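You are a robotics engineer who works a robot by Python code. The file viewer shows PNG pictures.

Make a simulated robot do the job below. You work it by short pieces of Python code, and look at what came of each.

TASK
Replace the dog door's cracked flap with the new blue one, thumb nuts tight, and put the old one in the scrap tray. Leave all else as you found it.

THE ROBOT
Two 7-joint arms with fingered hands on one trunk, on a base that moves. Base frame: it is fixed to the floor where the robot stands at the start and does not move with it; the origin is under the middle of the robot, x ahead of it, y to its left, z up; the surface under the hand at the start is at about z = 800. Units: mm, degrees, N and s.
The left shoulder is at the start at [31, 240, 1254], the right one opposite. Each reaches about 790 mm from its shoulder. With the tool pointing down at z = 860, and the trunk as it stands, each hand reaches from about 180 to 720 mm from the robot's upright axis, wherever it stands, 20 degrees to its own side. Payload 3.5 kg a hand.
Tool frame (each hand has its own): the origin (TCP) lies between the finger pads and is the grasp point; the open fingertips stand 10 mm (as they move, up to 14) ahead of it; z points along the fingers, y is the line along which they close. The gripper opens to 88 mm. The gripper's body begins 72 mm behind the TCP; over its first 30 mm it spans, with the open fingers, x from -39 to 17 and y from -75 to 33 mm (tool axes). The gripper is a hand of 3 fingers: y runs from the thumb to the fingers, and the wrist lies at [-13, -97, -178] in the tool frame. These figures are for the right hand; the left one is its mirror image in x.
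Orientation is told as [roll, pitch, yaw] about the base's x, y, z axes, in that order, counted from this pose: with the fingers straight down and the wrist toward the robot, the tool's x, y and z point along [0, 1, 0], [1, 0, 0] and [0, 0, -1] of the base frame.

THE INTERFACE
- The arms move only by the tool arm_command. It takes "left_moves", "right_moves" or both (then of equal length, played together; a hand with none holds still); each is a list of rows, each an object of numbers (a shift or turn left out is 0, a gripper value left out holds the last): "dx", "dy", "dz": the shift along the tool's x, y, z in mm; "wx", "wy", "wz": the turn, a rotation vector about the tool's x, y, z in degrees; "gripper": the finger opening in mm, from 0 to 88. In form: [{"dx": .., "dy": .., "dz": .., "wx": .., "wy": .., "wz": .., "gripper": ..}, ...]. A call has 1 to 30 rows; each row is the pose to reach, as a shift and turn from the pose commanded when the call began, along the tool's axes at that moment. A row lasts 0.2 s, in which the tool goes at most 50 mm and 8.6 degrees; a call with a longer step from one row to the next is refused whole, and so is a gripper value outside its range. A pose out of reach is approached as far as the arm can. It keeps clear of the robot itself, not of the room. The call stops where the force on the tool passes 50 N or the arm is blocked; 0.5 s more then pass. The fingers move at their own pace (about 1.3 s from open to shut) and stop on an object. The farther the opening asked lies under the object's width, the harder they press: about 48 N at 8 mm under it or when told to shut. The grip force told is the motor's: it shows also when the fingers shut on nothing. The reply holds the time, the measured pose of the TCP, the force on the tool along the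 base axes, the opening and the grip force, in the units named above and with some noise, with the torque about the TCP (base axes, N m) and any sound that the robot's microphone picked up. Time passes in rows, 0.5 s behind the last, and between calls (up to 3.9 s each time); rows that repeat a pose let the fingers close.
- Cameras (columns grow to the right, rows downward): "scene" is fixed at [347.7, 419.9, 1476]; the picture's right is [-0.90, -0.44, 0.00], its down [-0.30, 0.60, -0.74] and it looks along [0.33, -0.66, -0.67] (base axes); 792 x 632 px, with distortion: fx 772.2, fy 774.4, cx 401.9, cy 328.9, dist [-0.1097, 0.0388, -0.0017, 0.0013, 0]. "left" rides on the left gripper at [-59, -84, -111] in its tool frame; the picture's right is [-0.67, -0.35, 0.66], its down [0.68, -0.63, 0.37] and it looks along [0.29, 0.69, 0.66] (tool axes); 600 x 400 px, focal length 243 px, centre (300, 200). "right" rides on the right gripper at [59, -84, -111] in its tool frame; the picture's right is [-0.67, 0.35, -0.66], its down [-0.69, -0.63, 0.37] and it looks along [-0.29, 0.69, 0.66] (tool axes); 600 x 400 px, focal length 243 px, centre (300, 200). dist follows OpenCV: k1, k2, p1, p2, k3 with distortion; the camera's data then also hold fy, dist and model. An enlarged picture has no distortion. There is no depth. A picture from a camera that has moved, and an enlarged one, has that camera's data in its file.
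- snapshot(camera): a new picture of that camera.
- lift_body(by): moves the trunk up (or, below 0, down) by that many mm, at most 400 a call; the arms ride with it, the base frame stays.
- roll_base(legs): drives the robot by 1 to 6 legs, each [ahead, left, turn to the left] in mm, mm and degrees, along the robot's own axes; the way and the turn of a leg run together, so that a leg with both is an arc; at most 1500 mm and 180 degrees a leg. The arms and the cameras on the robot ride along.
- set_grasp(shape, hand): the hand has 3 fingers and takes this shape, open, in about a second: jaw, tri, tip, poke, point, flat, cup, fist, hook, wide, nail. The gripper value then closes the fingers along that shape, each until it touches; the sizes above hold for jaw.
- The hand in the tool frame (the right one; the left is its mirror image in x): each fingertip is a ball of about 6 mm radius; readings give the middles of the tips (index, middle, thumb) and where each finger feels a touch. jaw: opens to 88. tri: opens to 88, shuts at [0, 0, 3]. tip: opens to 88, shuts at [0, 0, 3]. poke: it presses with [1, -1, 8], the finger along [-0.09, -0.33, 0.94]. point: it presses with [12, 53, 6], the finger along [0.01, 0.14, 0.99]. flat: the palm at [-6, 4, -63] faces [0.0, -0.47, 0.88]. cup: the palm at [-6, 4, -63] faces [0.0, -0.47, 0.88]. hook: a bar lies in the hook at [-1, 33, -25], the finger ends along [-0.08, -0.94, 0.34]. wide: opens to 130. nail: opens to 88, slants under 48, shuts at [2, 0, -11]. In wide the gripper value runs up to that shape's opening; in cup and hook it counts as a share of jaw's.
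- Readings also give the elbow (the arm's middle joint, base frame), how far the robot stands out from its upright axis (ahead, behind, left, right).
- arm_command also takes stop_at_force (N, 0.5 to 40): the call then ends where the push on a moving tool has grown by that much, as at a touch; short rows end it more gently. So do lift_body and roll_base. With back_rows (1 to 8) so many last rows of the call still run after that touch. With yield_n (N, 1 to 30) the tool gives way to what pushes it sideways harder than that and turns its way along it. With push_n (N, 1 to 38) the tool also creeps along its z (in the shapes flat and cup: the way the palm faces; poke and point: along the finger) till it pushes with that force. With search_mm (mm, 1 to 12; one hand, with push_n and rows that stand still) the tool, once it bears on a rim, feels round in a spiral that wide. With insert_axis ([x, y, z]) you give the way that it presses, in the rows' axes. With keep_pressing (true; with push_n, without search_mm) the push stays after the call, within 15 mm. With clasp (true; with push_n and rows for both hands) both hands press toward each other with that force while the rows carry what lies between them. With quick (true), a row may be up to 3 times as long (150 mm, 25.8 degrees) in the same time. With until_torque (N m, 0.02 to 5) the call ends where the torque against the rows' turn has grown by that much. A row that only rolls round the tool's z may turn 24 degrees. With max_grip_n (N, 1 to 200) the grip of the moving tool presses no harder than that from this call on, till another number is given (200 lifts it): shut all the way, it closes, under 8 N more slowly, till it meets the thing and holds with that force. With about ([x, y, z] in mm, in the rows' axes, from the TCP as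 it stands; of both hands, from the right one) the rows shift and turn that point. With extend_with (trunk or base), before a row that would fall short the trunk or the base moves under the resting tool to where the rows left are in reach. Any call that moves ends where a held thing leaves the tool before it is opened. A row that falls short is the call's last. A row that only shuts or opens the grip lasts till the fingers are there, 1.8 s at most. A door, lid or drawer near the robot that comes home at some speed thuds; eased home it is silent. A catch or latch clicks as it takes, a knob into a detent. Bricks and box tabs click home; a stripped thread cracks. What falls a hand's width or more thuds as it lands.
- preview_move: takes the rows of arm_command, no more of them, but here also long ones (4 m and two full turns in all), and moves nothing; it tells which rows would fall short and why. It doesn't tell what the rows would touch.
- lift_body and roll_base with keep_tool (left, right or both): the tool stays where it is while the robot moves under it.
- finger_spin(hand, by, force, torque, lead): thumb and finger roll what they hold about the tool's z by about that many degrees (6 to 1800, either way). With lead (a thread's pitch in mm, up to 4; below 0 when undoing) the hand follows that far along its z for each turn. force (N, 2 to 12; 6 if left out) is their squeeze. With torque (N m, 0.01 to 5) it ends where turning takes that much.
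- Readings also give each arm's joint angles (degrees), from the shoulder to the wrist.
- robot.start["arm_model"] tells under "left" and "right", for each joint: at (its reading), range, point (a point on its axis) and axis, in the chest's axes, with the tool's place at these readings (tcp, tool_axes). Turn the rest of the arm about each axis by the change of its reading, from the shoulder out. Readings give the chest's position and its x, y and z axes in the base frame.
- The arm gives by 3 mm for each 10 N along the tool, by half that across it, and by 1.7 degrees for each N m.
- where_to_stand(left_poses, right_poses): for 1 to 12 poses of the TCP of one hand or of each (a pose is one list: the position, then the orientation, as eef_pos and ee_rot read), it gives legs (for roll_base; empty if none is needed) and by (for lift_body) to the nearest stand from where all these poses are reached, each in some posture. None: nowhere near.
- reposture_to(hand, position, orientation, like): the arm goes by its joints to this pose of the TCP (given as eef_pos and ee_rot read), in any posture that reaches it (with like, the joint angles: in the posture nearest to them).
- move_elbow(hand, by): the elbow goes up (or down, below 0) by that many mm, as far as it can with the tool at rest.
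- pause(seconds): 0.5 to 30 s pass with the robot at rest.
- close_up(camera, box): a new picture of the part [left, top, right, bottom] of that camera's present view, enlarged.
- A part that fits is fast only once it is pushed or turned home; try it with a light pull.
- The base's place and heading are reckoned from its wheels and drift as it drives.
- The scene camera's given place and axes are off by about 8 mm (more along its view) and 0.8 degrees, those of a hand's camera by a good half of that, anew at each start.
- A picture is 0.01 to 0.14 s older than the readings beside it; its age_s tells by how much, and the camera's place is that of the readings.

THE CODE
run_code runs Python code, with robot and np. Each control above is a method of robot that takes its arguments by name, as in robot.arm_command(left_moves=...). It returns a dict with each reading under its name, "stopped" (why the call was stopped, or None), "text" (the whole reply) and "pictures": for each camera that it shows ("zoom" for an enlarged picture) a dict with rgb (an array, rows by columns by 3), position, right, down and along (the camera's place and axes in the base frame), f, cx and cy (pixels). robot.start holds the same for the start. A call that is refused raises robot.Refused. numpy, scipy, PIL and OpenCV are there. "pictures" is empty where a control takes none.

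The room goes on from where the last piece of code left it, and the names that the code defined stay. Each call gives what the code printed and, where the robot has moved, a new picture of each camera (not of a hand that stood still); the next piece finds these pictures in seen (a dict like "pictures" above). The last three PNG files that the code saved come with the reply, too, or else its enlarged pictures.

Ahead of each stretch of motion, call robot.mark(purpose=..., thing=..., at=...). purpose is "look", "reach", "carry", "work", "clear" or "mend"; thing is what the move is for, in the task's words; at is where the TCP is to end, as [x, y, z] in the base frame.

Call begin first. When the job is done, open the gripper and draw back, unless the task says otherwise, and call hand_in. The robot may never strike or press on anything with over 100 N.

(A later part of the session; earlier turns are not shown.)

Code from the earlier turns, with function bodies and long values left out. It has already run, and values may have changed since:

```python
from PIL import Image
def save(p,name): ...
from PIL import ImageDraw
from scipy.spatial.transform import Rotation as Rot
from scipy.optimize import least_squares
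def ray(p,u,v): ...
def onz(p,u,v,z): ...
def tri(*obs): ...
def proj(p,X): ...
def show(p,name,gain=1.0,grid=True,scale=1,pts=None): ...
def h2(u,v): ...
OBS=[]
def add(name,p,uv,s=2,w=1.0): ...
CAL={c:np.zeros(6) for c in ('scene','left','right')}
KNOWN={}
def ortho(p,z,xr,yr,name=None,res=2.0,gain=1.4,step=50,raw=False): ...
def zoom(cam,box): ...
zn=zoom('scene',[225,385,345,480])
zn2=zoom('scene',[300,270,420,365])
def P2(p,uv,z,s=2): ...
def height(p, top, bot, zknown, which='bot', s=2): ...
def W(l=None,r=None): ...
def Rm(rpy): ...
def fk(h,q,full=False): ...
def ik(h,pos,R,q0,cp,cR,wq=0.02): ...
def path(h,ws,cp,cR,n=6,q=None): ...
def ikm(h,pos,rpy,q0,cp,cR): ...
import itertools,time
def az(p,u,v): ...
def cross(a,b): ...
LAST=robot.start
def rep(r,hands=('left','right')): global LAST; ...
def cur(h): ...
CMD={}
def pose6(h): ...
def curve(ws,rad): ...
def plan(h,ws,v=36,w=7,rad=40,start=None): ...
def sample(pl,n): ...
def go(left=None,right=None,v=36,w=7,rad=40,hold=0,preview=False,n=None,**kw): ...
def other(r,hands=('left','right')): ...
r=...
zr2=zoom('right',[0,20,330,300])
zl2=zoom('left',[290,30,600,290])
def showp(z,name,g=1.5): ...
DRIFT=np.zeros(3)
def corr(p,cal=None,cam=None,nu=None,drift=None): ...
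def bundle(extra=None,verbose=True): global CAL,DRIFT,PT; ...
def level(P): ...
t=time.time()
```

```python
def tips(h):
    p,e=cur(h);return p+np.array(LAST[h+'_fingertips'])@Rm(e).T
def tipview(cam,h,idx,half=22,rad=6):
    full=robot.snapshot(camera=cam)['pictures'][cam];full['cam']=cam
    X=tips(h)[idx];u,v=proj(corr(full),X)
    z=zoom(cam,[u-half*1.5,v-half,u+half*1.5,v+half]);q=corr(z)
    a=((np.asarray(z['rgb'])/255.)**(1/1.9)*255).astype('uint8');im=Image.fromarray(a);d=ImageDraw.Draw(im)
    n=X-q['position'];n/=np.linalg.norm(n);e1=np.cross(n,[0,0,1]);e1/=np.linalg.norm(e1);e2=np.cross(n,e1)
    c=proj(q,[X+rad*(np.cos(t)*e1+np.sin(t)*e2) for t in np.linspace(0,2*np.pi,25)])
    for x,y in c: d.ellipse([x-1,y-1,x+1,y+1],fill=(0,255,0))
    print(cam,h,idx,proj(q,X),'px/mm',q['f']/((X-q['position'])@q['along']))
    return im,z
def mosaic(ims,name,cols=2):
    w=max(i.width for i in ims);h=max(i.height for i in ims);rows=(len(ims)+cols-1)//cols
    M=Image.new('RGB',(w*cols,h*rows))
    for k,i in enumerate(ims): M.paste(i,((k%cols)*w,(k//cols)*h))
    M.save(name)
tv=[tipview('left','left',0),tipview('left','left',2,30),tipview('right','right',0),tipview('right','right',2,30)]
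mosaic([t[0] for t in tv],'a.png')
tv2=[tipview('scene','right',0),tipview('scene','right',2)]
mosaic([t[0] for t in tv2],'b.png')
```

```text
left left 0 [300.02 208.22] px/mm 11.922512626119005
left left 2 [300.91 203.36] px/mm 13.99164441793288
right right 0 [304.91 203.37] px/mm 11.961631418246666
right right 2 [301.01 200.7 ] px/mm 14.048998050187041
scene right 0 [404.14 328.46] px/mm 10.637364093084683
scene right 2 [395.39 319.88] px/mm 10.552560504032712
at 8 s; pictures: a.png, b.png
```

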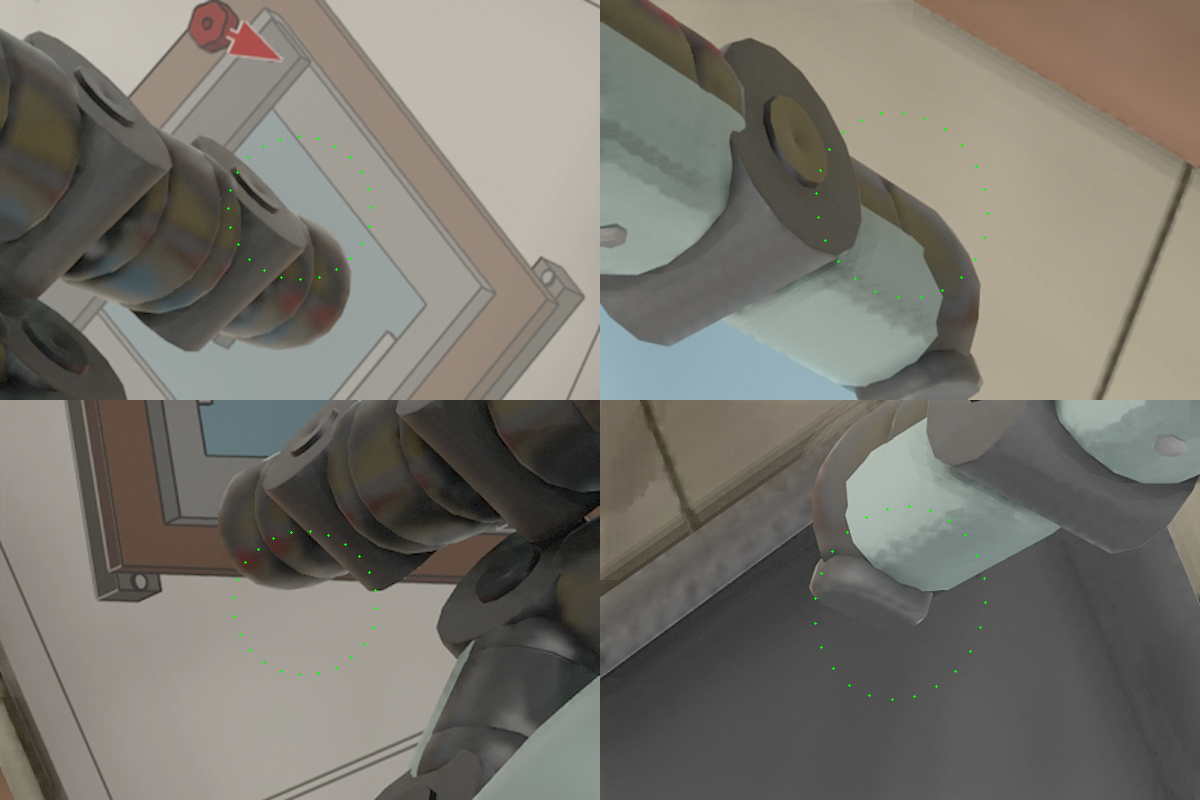

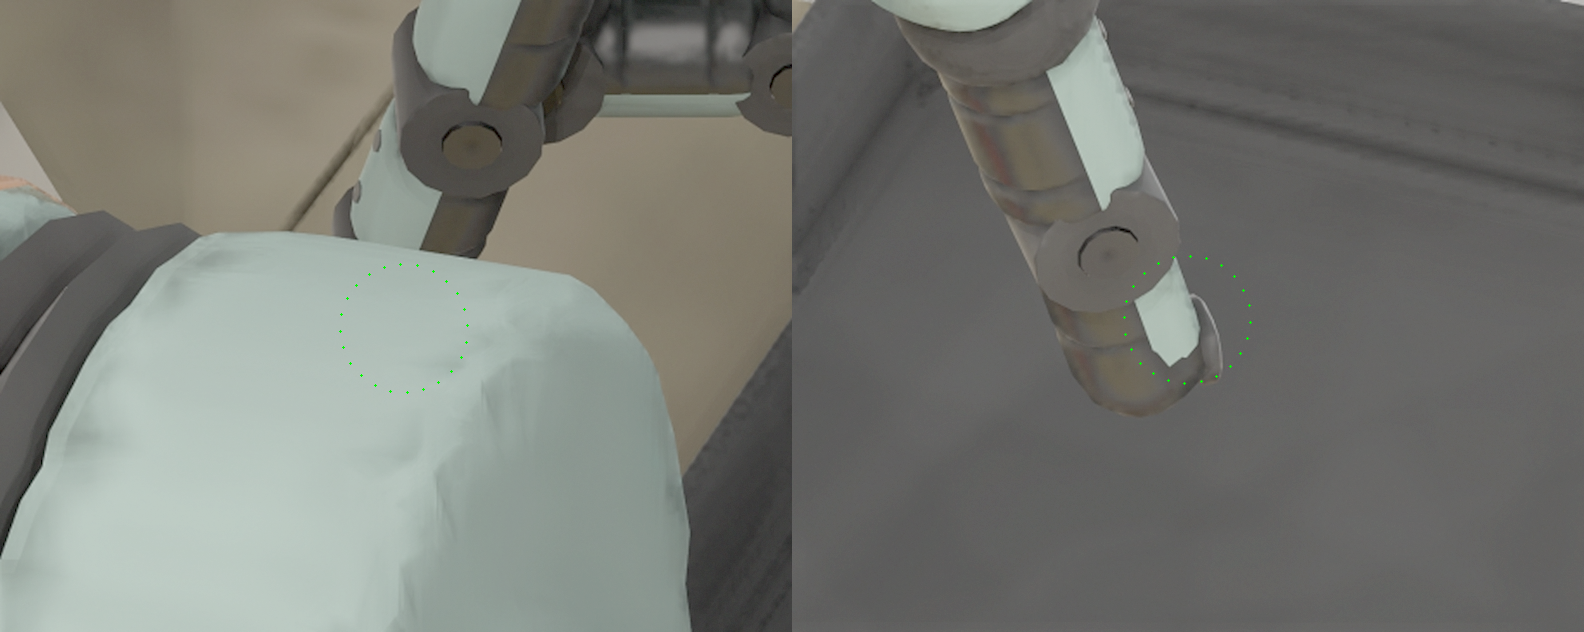

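```python
for k,(n,z,X,uv) in enumerate([('tLi',tv[0][1],tips('left')[0],(282,280)),('tLt',tv[1][1],tips('left')[2],(295,305)),('tRi',tv[2][1],tips('right')[0],(289,118)),('tRt',tv[3][1],tips('right')[2],(297,103)),('tRt',tv2[1][1],tips('right')[2],(343,350))]):
    KNOWN[n]=(X,0.3);add(n,z,uv,s=1,w=.15)
bundle(level)
for n in ['blueFR','blueFL','blueSl','blk','bmag','nutL','nutR','fNL','fNR','fFL','fFR','sLi','sRi','jn']: print(n,PT[n])
for n,p,uv,w in OBS[-5:]: print(n,proj(corr(p),KNOWN[n][0])-uv)
```

```text
{'scene': array([-11.01,   3.02,  -5.54,  -0.34,  -0.03,  -0.21]), 'left': array([ 1.74, -1.01,  0.77,  0.22, -0.34,  0.07]), 'right': array([-2.99,  1.4 , -3.73, -0.38,  0.28,  0.23])} [ 0.57  1.57 -0.49] cost 58.317764234152314
sd nutL [0.92 0.64 0.98] cal [0.59 0.65 0.85 0.14 0.14 0.11 0.62 0.63 0.74 0.13 0.14 0.11]
blueFR [812.77 135.86 804.52]
blueFL [801.46 293.92 805.99]
blueSl [613.01 121.6  805.74]
blk [737.92  76.3  801.14]
bmag [799.61 164.96 806.4 ]
nutL [694.46  28.57 874.01]
nutR [ 709.86 -178.38  874.09]
fNL [460.71  22.41 847.2 ]
fNR [ 478.51 -207.64  847.14]
fFL [728.57  43.15 847.1 ]
fFR [ 746.01 -186.87  847.31]
sLi [487.74 -10.75 847.34]
sRi [ 500.52 -170.73  847.36]
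jn [568.88 -64.76 839.38]
tLi [-3.35  2.38]
tLt [-1.51 -4.1 ]
tRi [-2.48  3.1 ]
tRt [-1.3   3.35]
tRt [ 4.63 -0.44]
at 8 s; pictures: none, as the robot has not moved
```

```python
NL=PT['nutL'].copy();NR=PT['nutR'].copy()
robot.mark(purpose='reach',thing='thumb nuts',at=[694.5,28.6,871])
r=go(left=[[NL[0],NL[1],905,-26,48],[NL[0],NL[1],871.2,-26,44]],right=[[NR[0],NR[1],905,34,48],[NR[0],NR[1],871.2,34,44]],v=18,rad=20,hold=1)
print(r['left_fingertips'],r['right_fingertips'])
zl3=zoom('left',[240,200,420,320]);zr3=zoom('right',[180,200,360,320])
def circ(X,rad,n=24): return [np.array(X)+rad*np.array([np.cos(t),np.sin(t),0]) for t in np.linspace(0,2*np.pi,n,endpoint=False)]
show(zl3,'a.png',1.6,scale=2,pts=proj(corr(zl3),circ(NL,3.3,6)+list(tips('left')[[0,2]])));show(zr3,'b.png',1.8,scale=2,pts=proj(corr(zr3),circ(NR,3.3,6)+list(tips('right')[[0,2]])))
```

```text
t 10.8 stopped None
  left [695.9, 28.7, 871.7] [-0.2, 0.2, -26.2] F [0.6, -0.3, 0.7] T [0.01, -0.02, 0.01] open 44.4 0.0 elb [381.8, 242.7, 983.4] q [19.4, 17.0, -15.8, 99.0, 40.6, -86.5, 36.0]
  right [710.4, -176.7, 870.6] [0.0, 0.0, 33.9] F [0.5, -0.5, 0.0] T [0.01, 0.01, 0.01] open 43.9 0.0 elb [371.2, -352.8, 1057.2] q [45.5, 15.5, -36.7, 68.0, 61.4, -66.9, 9.1]
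  >> ["left joints allow a turn about the tool's z of: [150.0, -60.0]", "right joints allow a turn about the tool's z of: [90.0, -50.0]"]
[[-0.2, 27.3, 3.4], [7.0, -3.4, -40.3], [0.3, -29.7, 2.2]] [[-0.2, 29.6, 3.0], [-7.9, -3.8, -39.6], [0.4, -28.7, 3.6]]
at 11 s; pictures: scene, right, left, a.png, b.png
```

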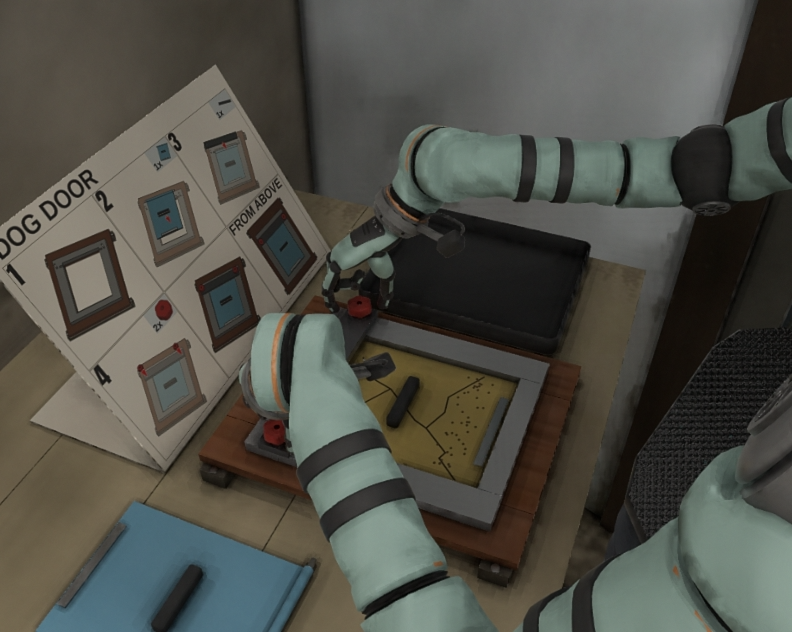

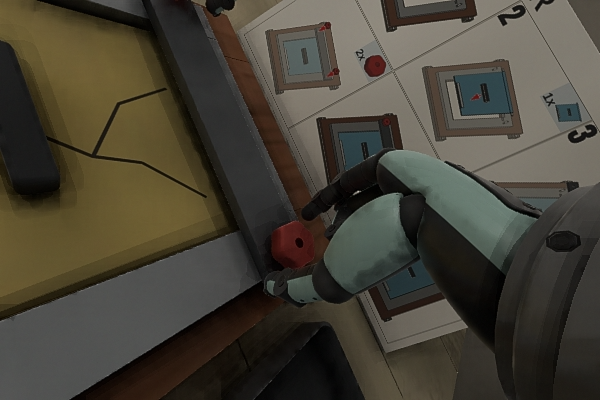

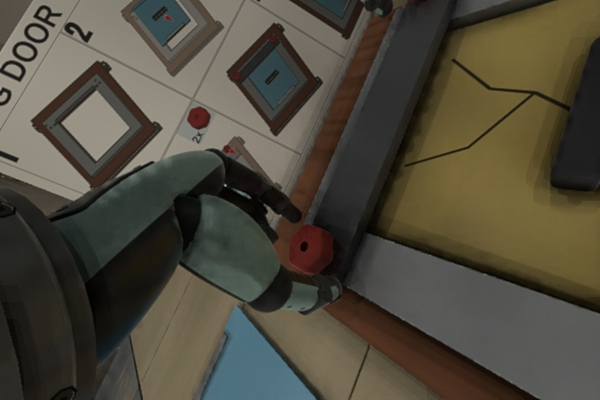

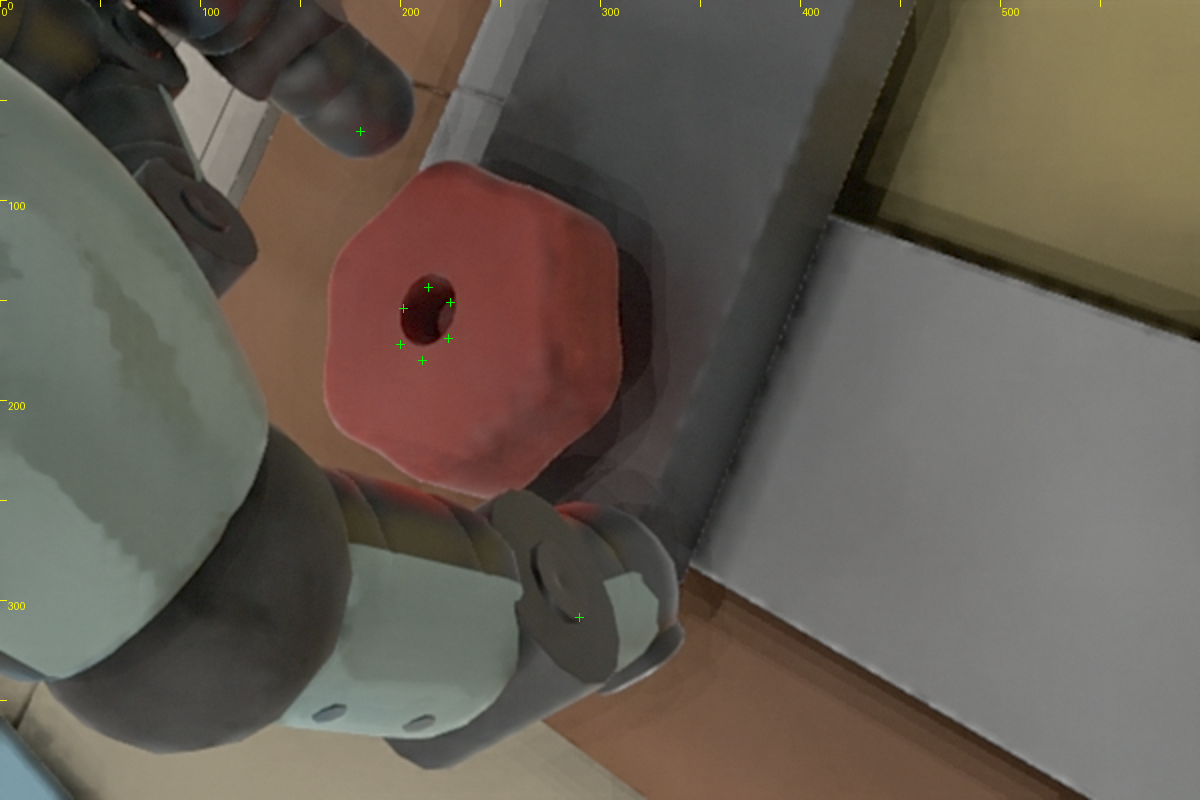

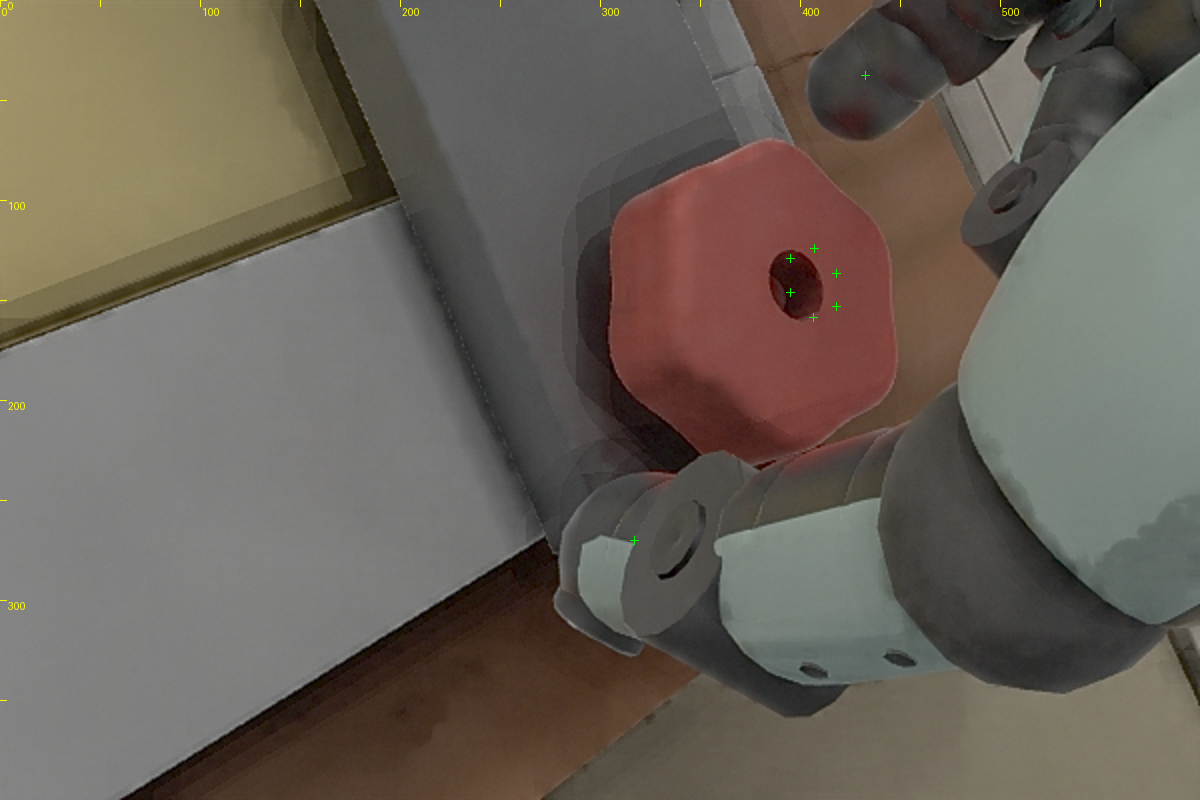

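```python
def meanpose(h,n=10):
    A=[]
    for i in range(n):
        r=robot.snapshot(camera=h)
        p=r['pictures'][h];A.append(np.r_[p['position'],p['right'],p['down'],p['along']])
    return np.array(A),r
A,r=meanpose('left',4);print(A[:,:6]);print([k for k in r if k!='pictures'],r['text'])
robot.mark(purpose='work',thing='left thumb nut',at=[694.5,28.6,880])
r=other(robot.finger_spin(hand='left',by=-720,force=8,lead=-1.25),('left',));CMD.pop('left',None)
print(r['left_fingertips'])
zl4=zoom('left',[240,200,420,320]);show(zl4,'a.png',1.6,scale=2,pts=proj(corr(zl4),circ(NL,3.3,6)+list(tips('left')[[0,2]])))
```

```text
[[593.6   12.8  983.8   -0.61  -0.45  -0.65]
 [593.6   12.8  983.8   -0.61  -0.45  -0.65]
 [593.6   12.8  983.8   -0.61  -0.45  -0.65]
 [593.6   12.8  983.8   -0.61  -0.45  -0.65]]
['stopped', 'text', 'taken'] taken
t 82.1 stopped None
  left [695.9, 29.6, 873.9] [-0.5, 0.6, 13.7] F [0.1, 0.0, -0.5] T [-0.02, 0.0, 0.05] open 36.2 0.0 elb [409.8, 227.0, 995.4] q [25.3, 17.3, -27.8, 97.4, 29.7, -108.5, 94.2]
  >> ['left_mean force: [0.17, 0.11, -0.26]', 'right_mean force: [-0.14, 0.02, 0.04]', 'fingers rolled: -580.0', 'strokes: 7']
[[-0.4, 24.0, 2.7], [7.0, -3.4, -40.3], [-0.3, -23.9, 1.7]]
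at 82 s; pictures: scene, left, a.png
```

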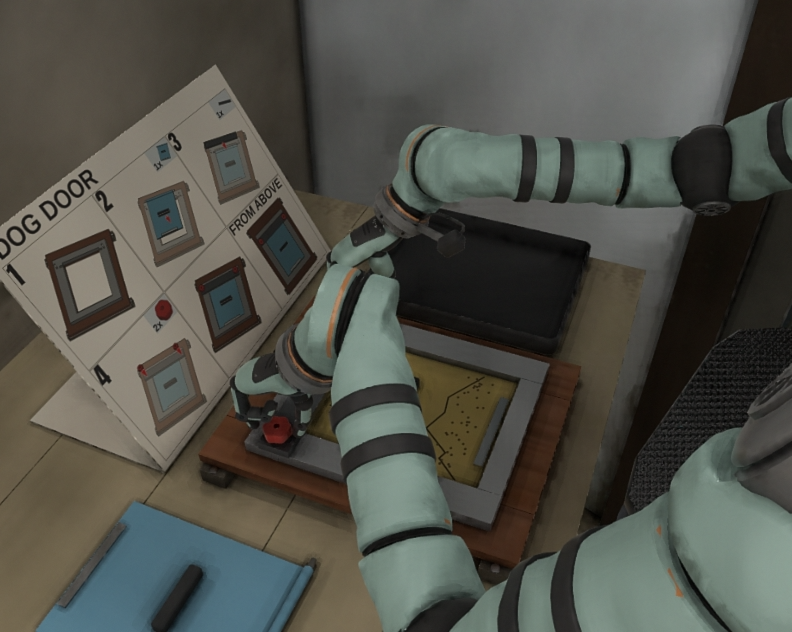

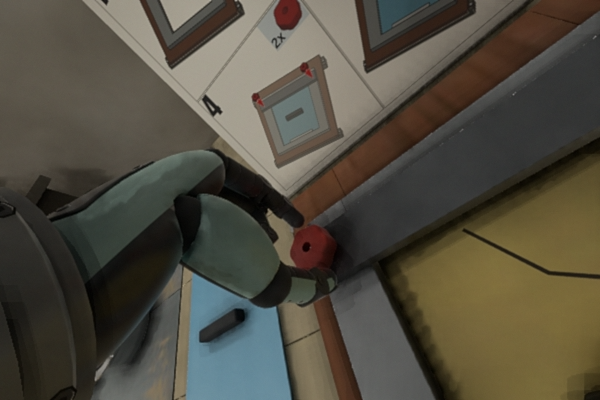

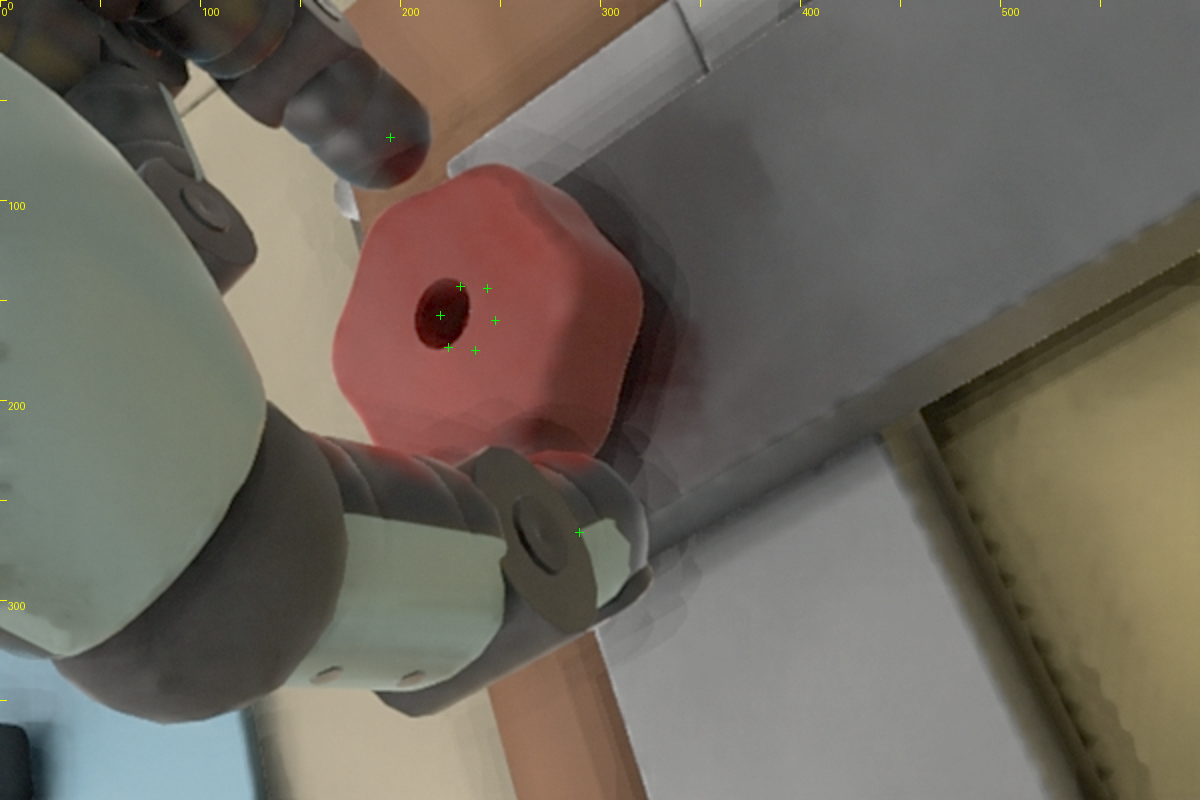

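```python
print(r['text'])
zz=zoom('scene',[225,385,345,480]);show(zz,'a.png',1.5,scale=2,pts=proj(corr(zz),[NL+[0,0,k] for k in (0,2,4,6)]))
print(proj(corr(zz),[NL+[0,0,k] for k in (0,2,4,6)])*2+.5)
```

```text
time_s: 82.1
left_eef_pos: [695.9, 29.6, 873.9]
left_ee_rot: [-0.5, 0.6, 13.7]
left_ft_force: [0.1, 0.0, -0.5]
left_mean force: [0.17, 0.11, -0.26]
left_wrist_torque: [-0.02, 0.0, 0.05]
left_opening: 36.2
left_gripper_force: 0.0
left_shape: tip
left_fingertips: [[-0.4, 24.0, 2.7], [7.0, -3.4, -40.3], [-0.3, -23.9, 1.7]]
left_joint angles: [25.3, 17.3, -27.8, 97.4, 29.7, -108.5, 94.2]
left_elbow: [409.8, 227.0, 995.4]
right_eef_pos: [710.3, -176.8, 870.6]
right_ee_rot: [0.0, 0.0, 33.9]
right_ft_force: [0.7, 0.6, -0.3]
right_mean force: [-0.14, 0.02, 0.04]
right_wrist_torque: [0.01, -0.01, 0.0]
right_opening: 44.1
right_gripper_force: 0.0
right_shape: tip
right_fingertips: [[-0.3, 28.4, 2.6], [-7.9, -3.8, -39.6], [0.4, -28.7, 3.6]]
right_joint angles: [45.5, 15.5, -36.7, 68.1, 61.4, -67.0, 9.1]
right_elbow: [371.2, -352.8, 1057.2]
trunk travel left (down, up): [-328.0, 126.0]
robot x, y, heading: [173.4, -35.6, -12.4]
stands out: [593.0, 257.0, 375.0, 348.0]
chest position: [159.7, -29.1, 1253.4]
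chest axes: [[0.9756, -0.2145, -0.0464], [0.2147, 0.9767, -0.0002], [0.0453, -0.0098, 0.9989]]
fingers rolled: -580.0
strokes: 7
[[688.55 555.16]
 [685.77 538.49]
 [682.98 521.76]
 [680.19 504.97]]
at 82 s; pictures: a.png
```

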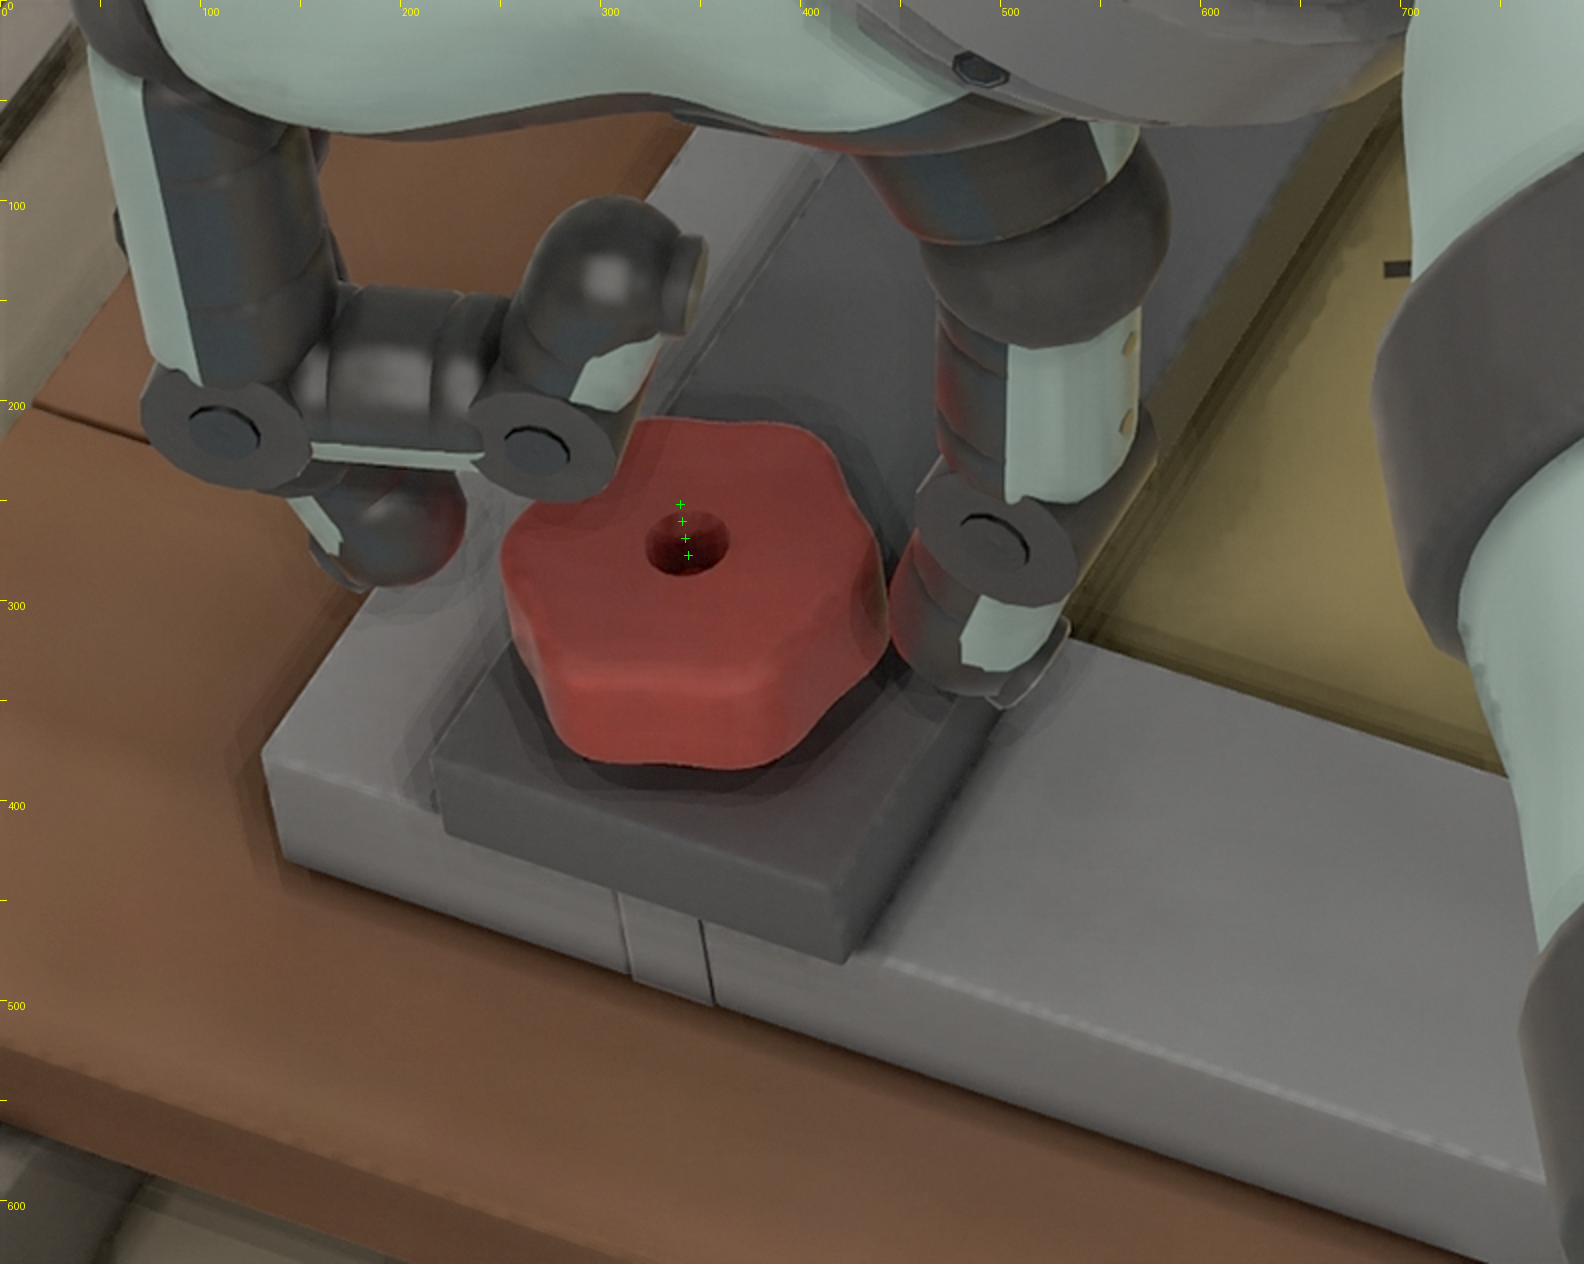

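```python
robot.mark(purpose='work',thing='left thumb nut',at=[694.5,28.6,880])
r=other(robot.finger_spin(hand='left',by=-1800,force=8,lead=-1.0),('left',))
zz=zoom('scene',[225,385,345,480]);show(zz,'a.png',1.5,scale=2,pts=proj(corr(zz),[NL+[0,0,k] for k in (0,2,4,6)]))
```

```text
t 151.1 stopped it has come off its thread and is still held
  left [694.5, 30.6, 883.4] [-0.7, 1.1, 55.0] F [0.4, 0.7, -0.6] T [0.0, -0.02, 0.01] open 23.7 8.1 elb [416.3, 150.8, 1000.8] q [31.9, 3.7, -21.1, 84.3, 32.0, -140.8, 141.0]
  >> ['left_touch: [[1.2, 13.7, 3.3], -, [-1.7, -15.8, 2.7]]', 'fingers rolled: -940.0', 'strokes: 6']
at 151 s; pictures: scene, left, a.png
```

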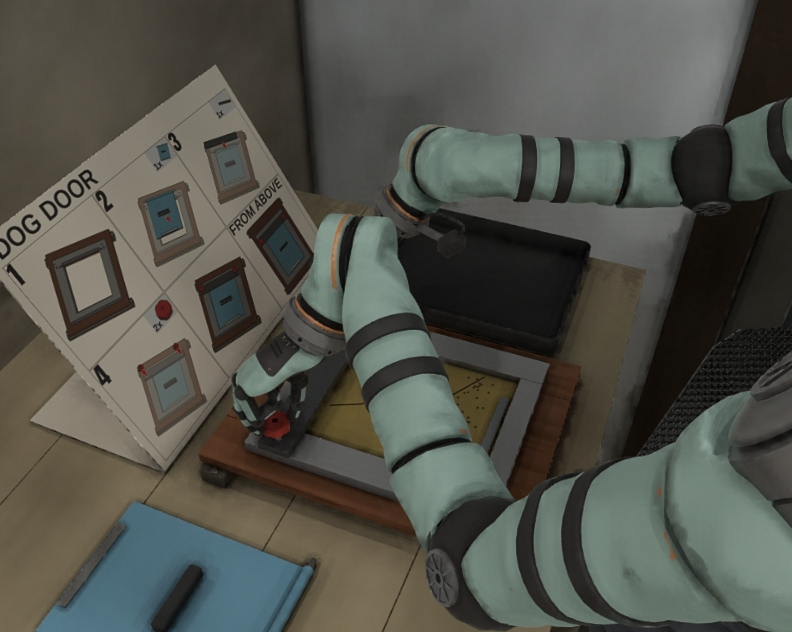

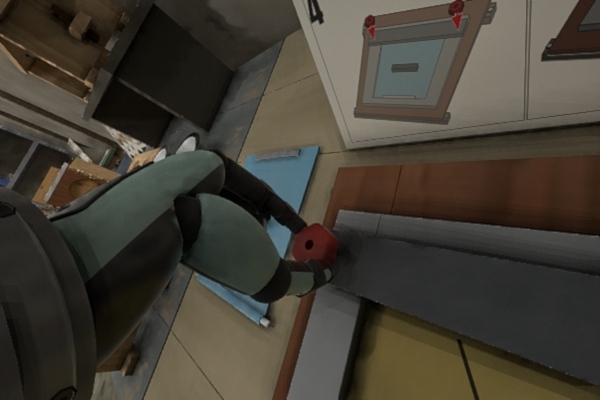

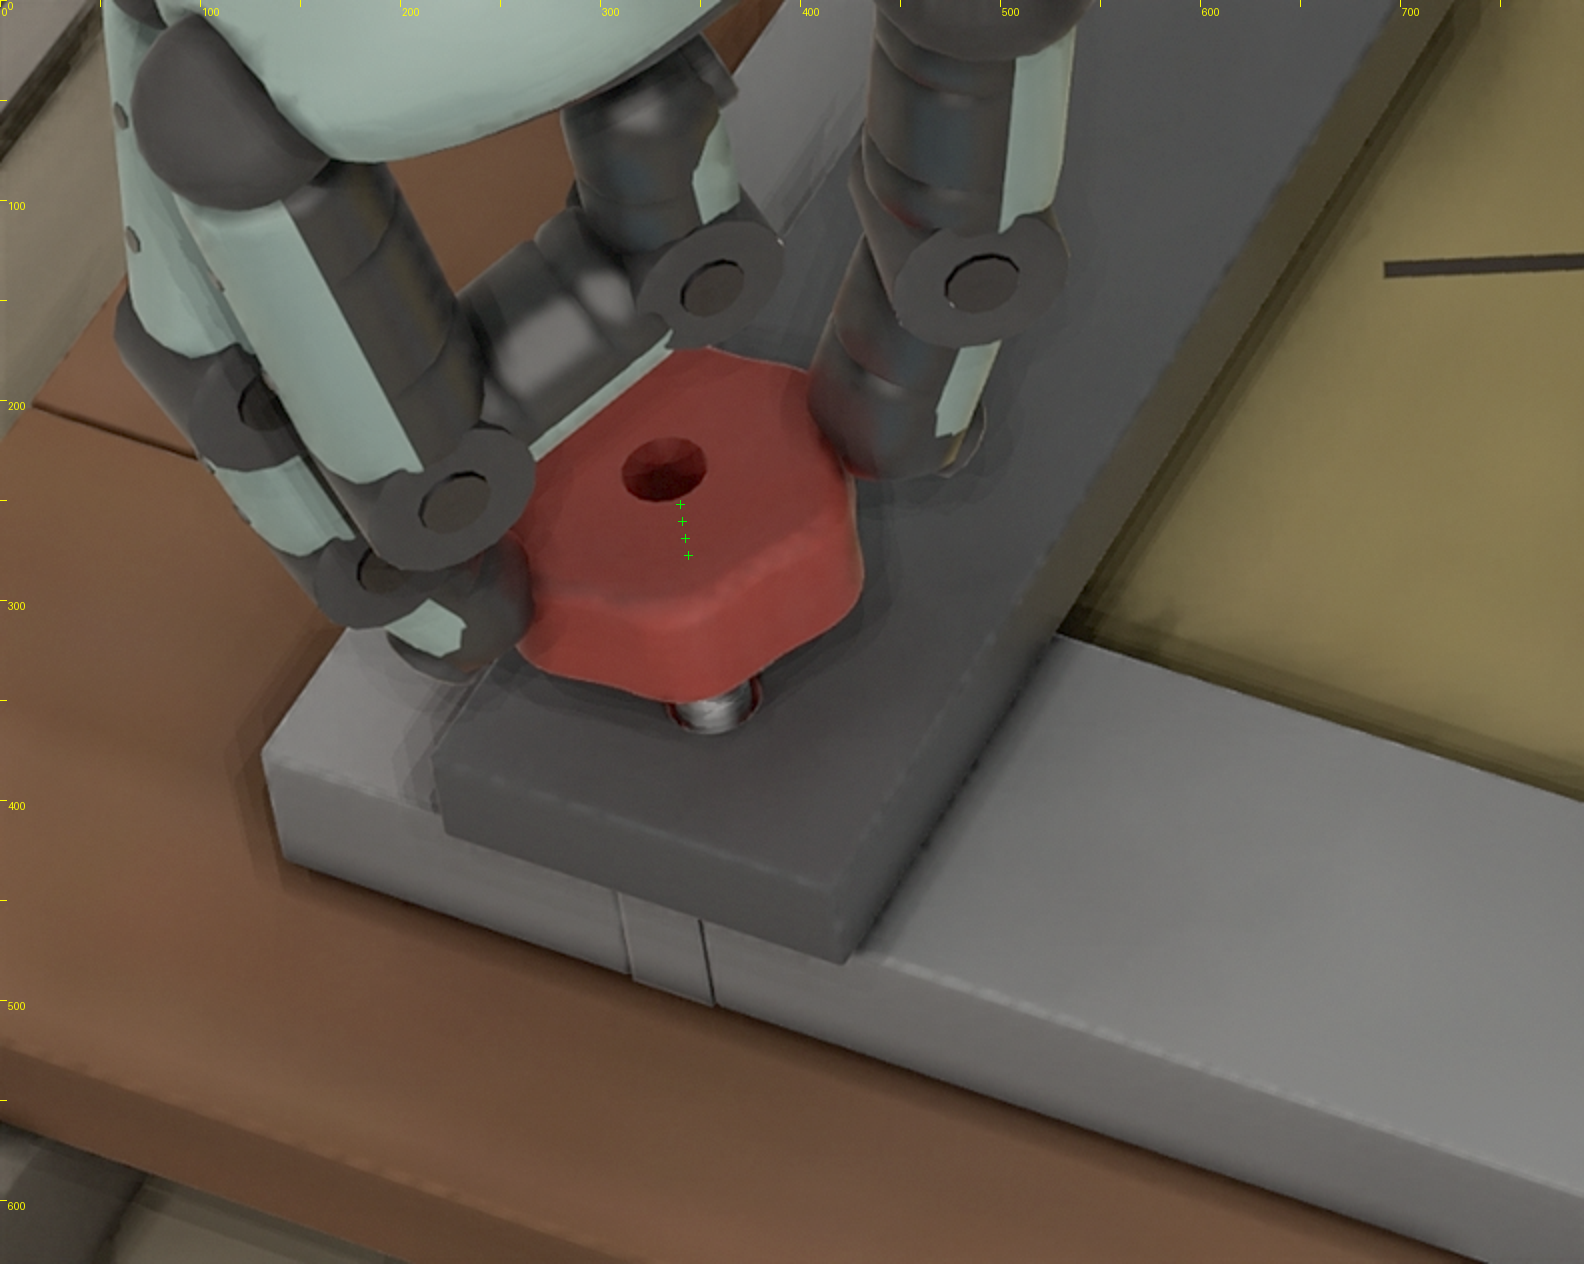

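```python
robot.mark(purpose='carry',thing='left thumb nut',at=[545,105,817])
p,e=cur('left')
r=go(left=[[p[0],p[1],912,e[0],e[1],e[2]],[590,90,905,-10],[545,105,860,-26],[545,105,823,-26]],rad=[14,40,25],v=30)
zl5=zoom('left',[240,200,420,320]);show(zl5,'a.png',1.6,scale=2)
zn3=zoom('scene',[225,385,345,480]);show(zn3,'b.png',1.5,scale=2)
```

```text
t 154.8 stopped None
  left [545.0, 105.8, 822.2] [-0.1, 0.1, -25.8] F [0.9, 0.1, -1.0] T [0.01, 0.02, 0.02] open 27.2 47.7 elb [338.5, 412.4, 1058.7] q [6.7, 53.9, -46.1, 123.3, 27.2, -67.1, 70.8]
  >> ['left_touch: [[0.9, 25.8, 1.2], -, [-4.9, -2.7, -1.1]]', "left joints allow a turn about the tool's z of: [50.0, -90.0]"]
at 155 s; pictures: scene, left, a.png, b.png
```

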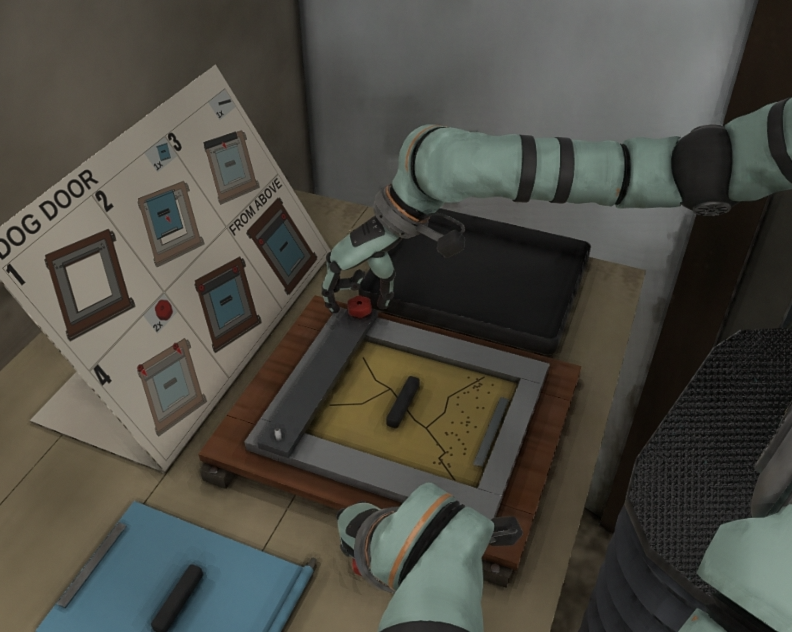

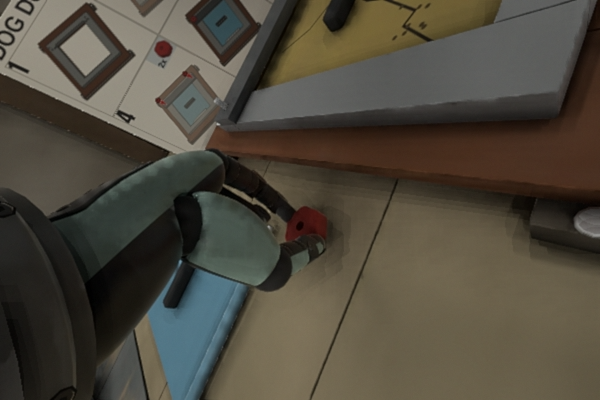

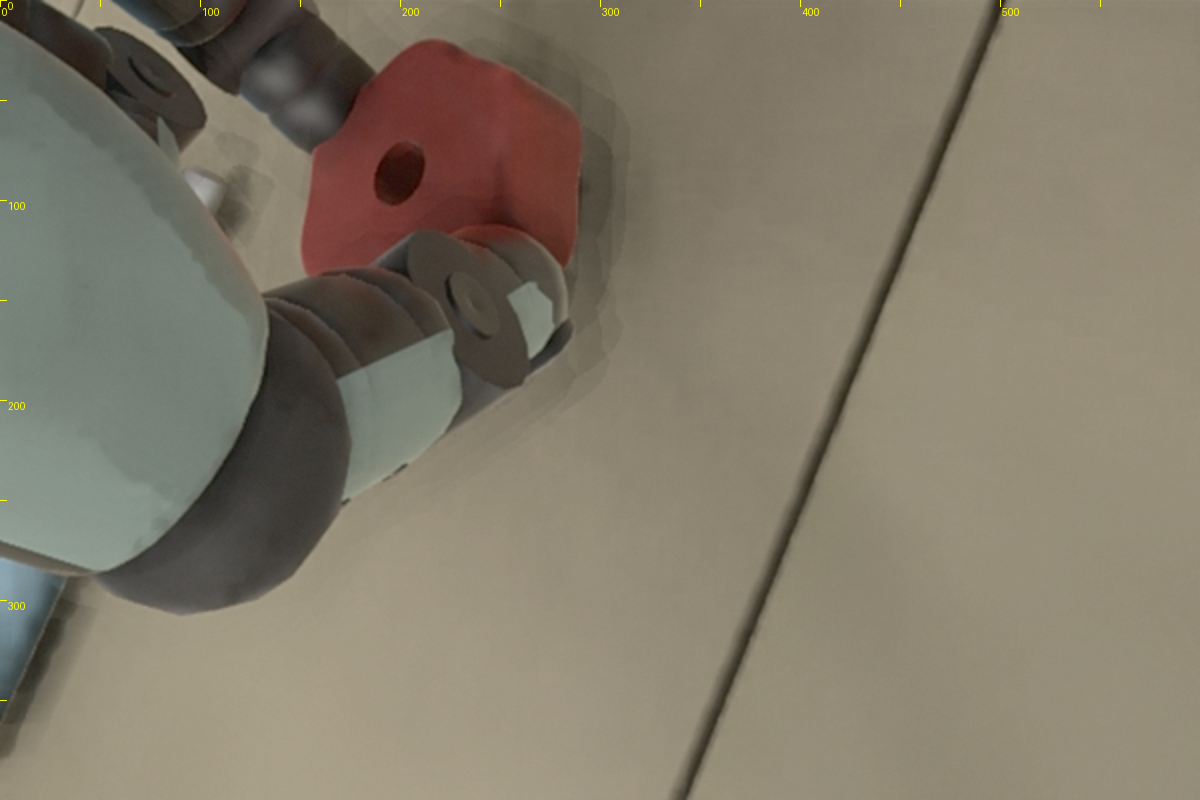

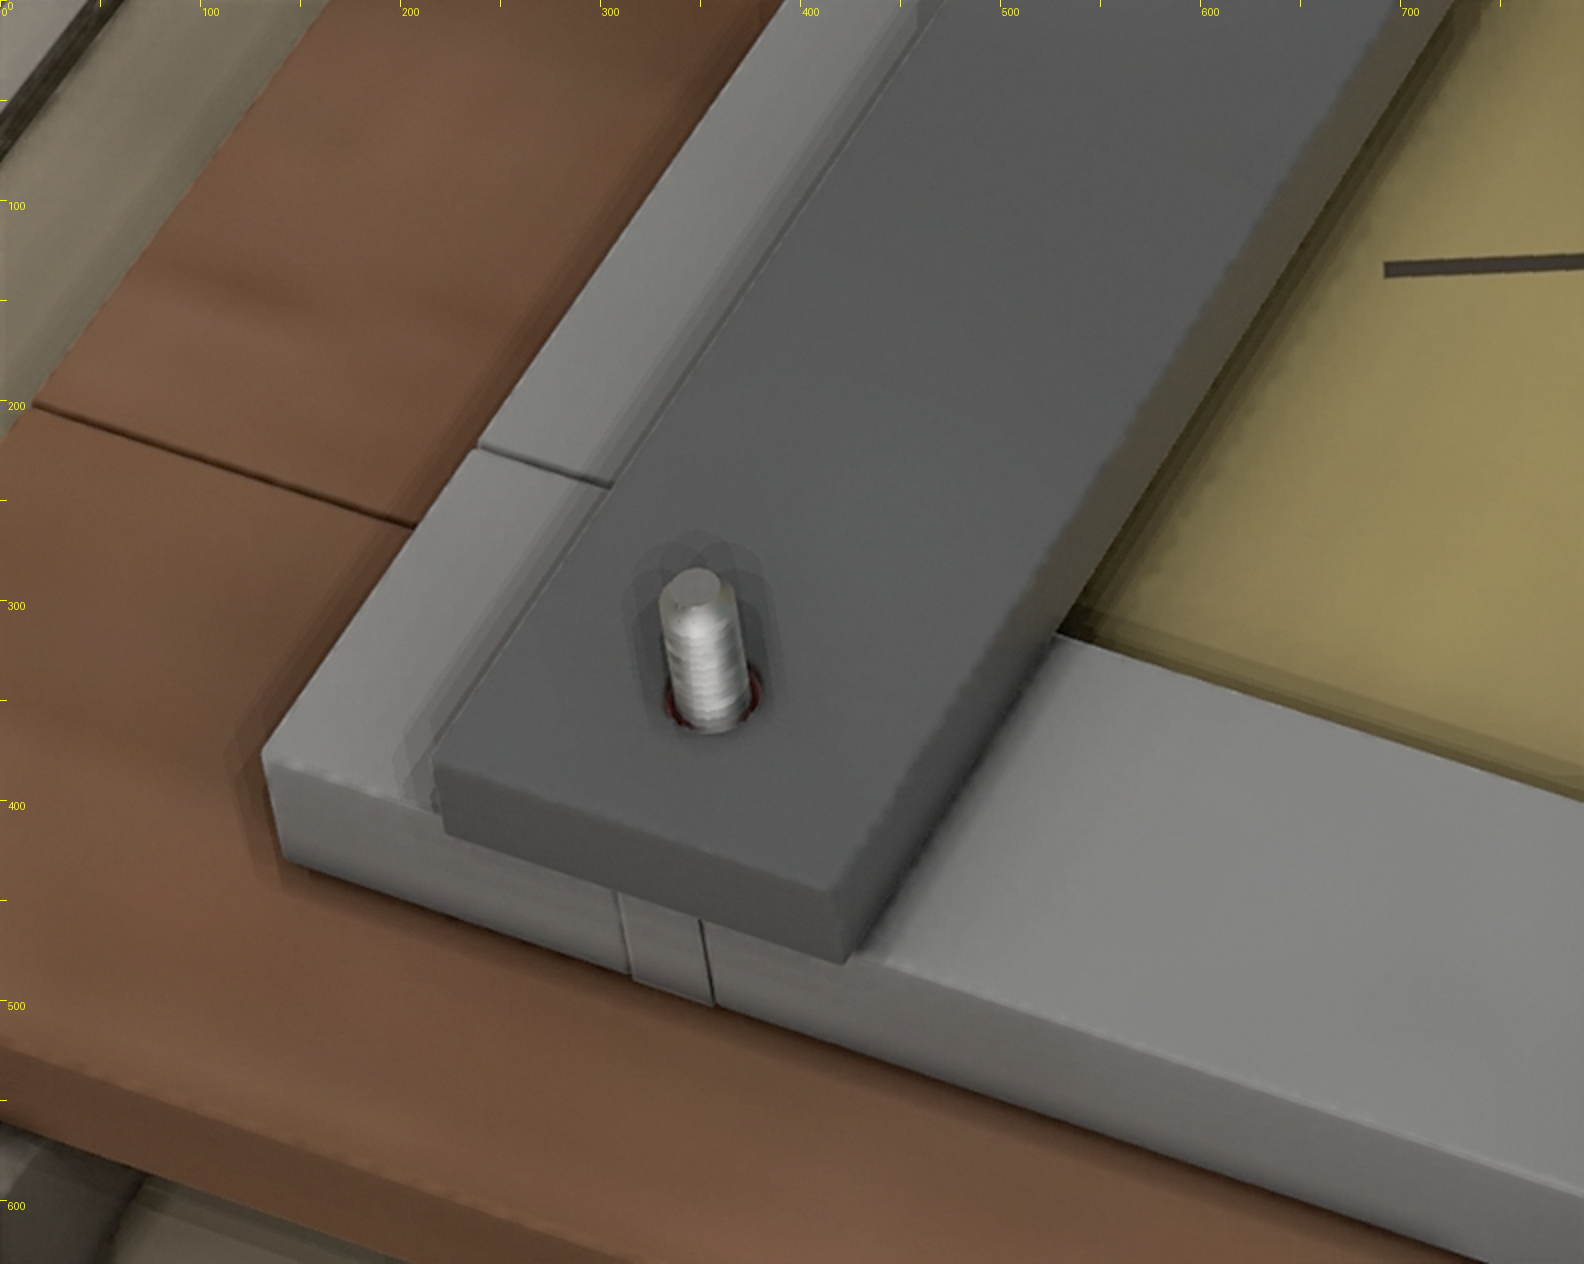

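```python
def rowsdz(h,d,step,g=None):
    n=int(np.ceil(abs(d)/step));rows=[{'dz':round(d*(i+1)/n,2)} for i in range(n)]
    if g is not None:
        for x in rows: x['gripper']=g
    return rows
r=other(robot.arm_command(left_moves=rowsdz('left',10,0.8),stop_at_force=2.5,max_grip_n=8),('left',));CMD.pop('left',None)
print(r['left_fingertips'])
zl5=zoom('left',[240,180,420,300]);show(zl5,'a.png',1.6,scale=2)
```

```text
t 156.9 stopped stopped in row 8 (left hand): the force on the tool changed by as much as was asked; the commanded pose now lies on the row's line, as far along as the tool got
  left [544.9, 105.5, 817.8] [-0.2, 0.1, -25.8] F [-0.1, -0.4, 0.5] T [-0.03, 0.0, 0.0] open 20.0 8.5 elb [340.7, 413.1, 1058.1] q [6.5, 53.4, -46.3, 122.6, 26.5, -66.5, 70.5]
  >> ['left_touch: [[-0.7, 12.8, 4.5], -, [0.1, -14.8, 3.0]]', "left joints allow a turn about the tool's z of: [50.0, -90.0]", "stopped in row 8 (left hand): the force on the tool changed by as much as was asked; the commanded pose now lies on the row's line, as far along as the tool got"]
[[-0.4, 15.7, 4.2], [7.0, -1.6, -49.9], [0.7, -19.9, 2.8]]
at 157 s; pictures: scene, left, a.png
```

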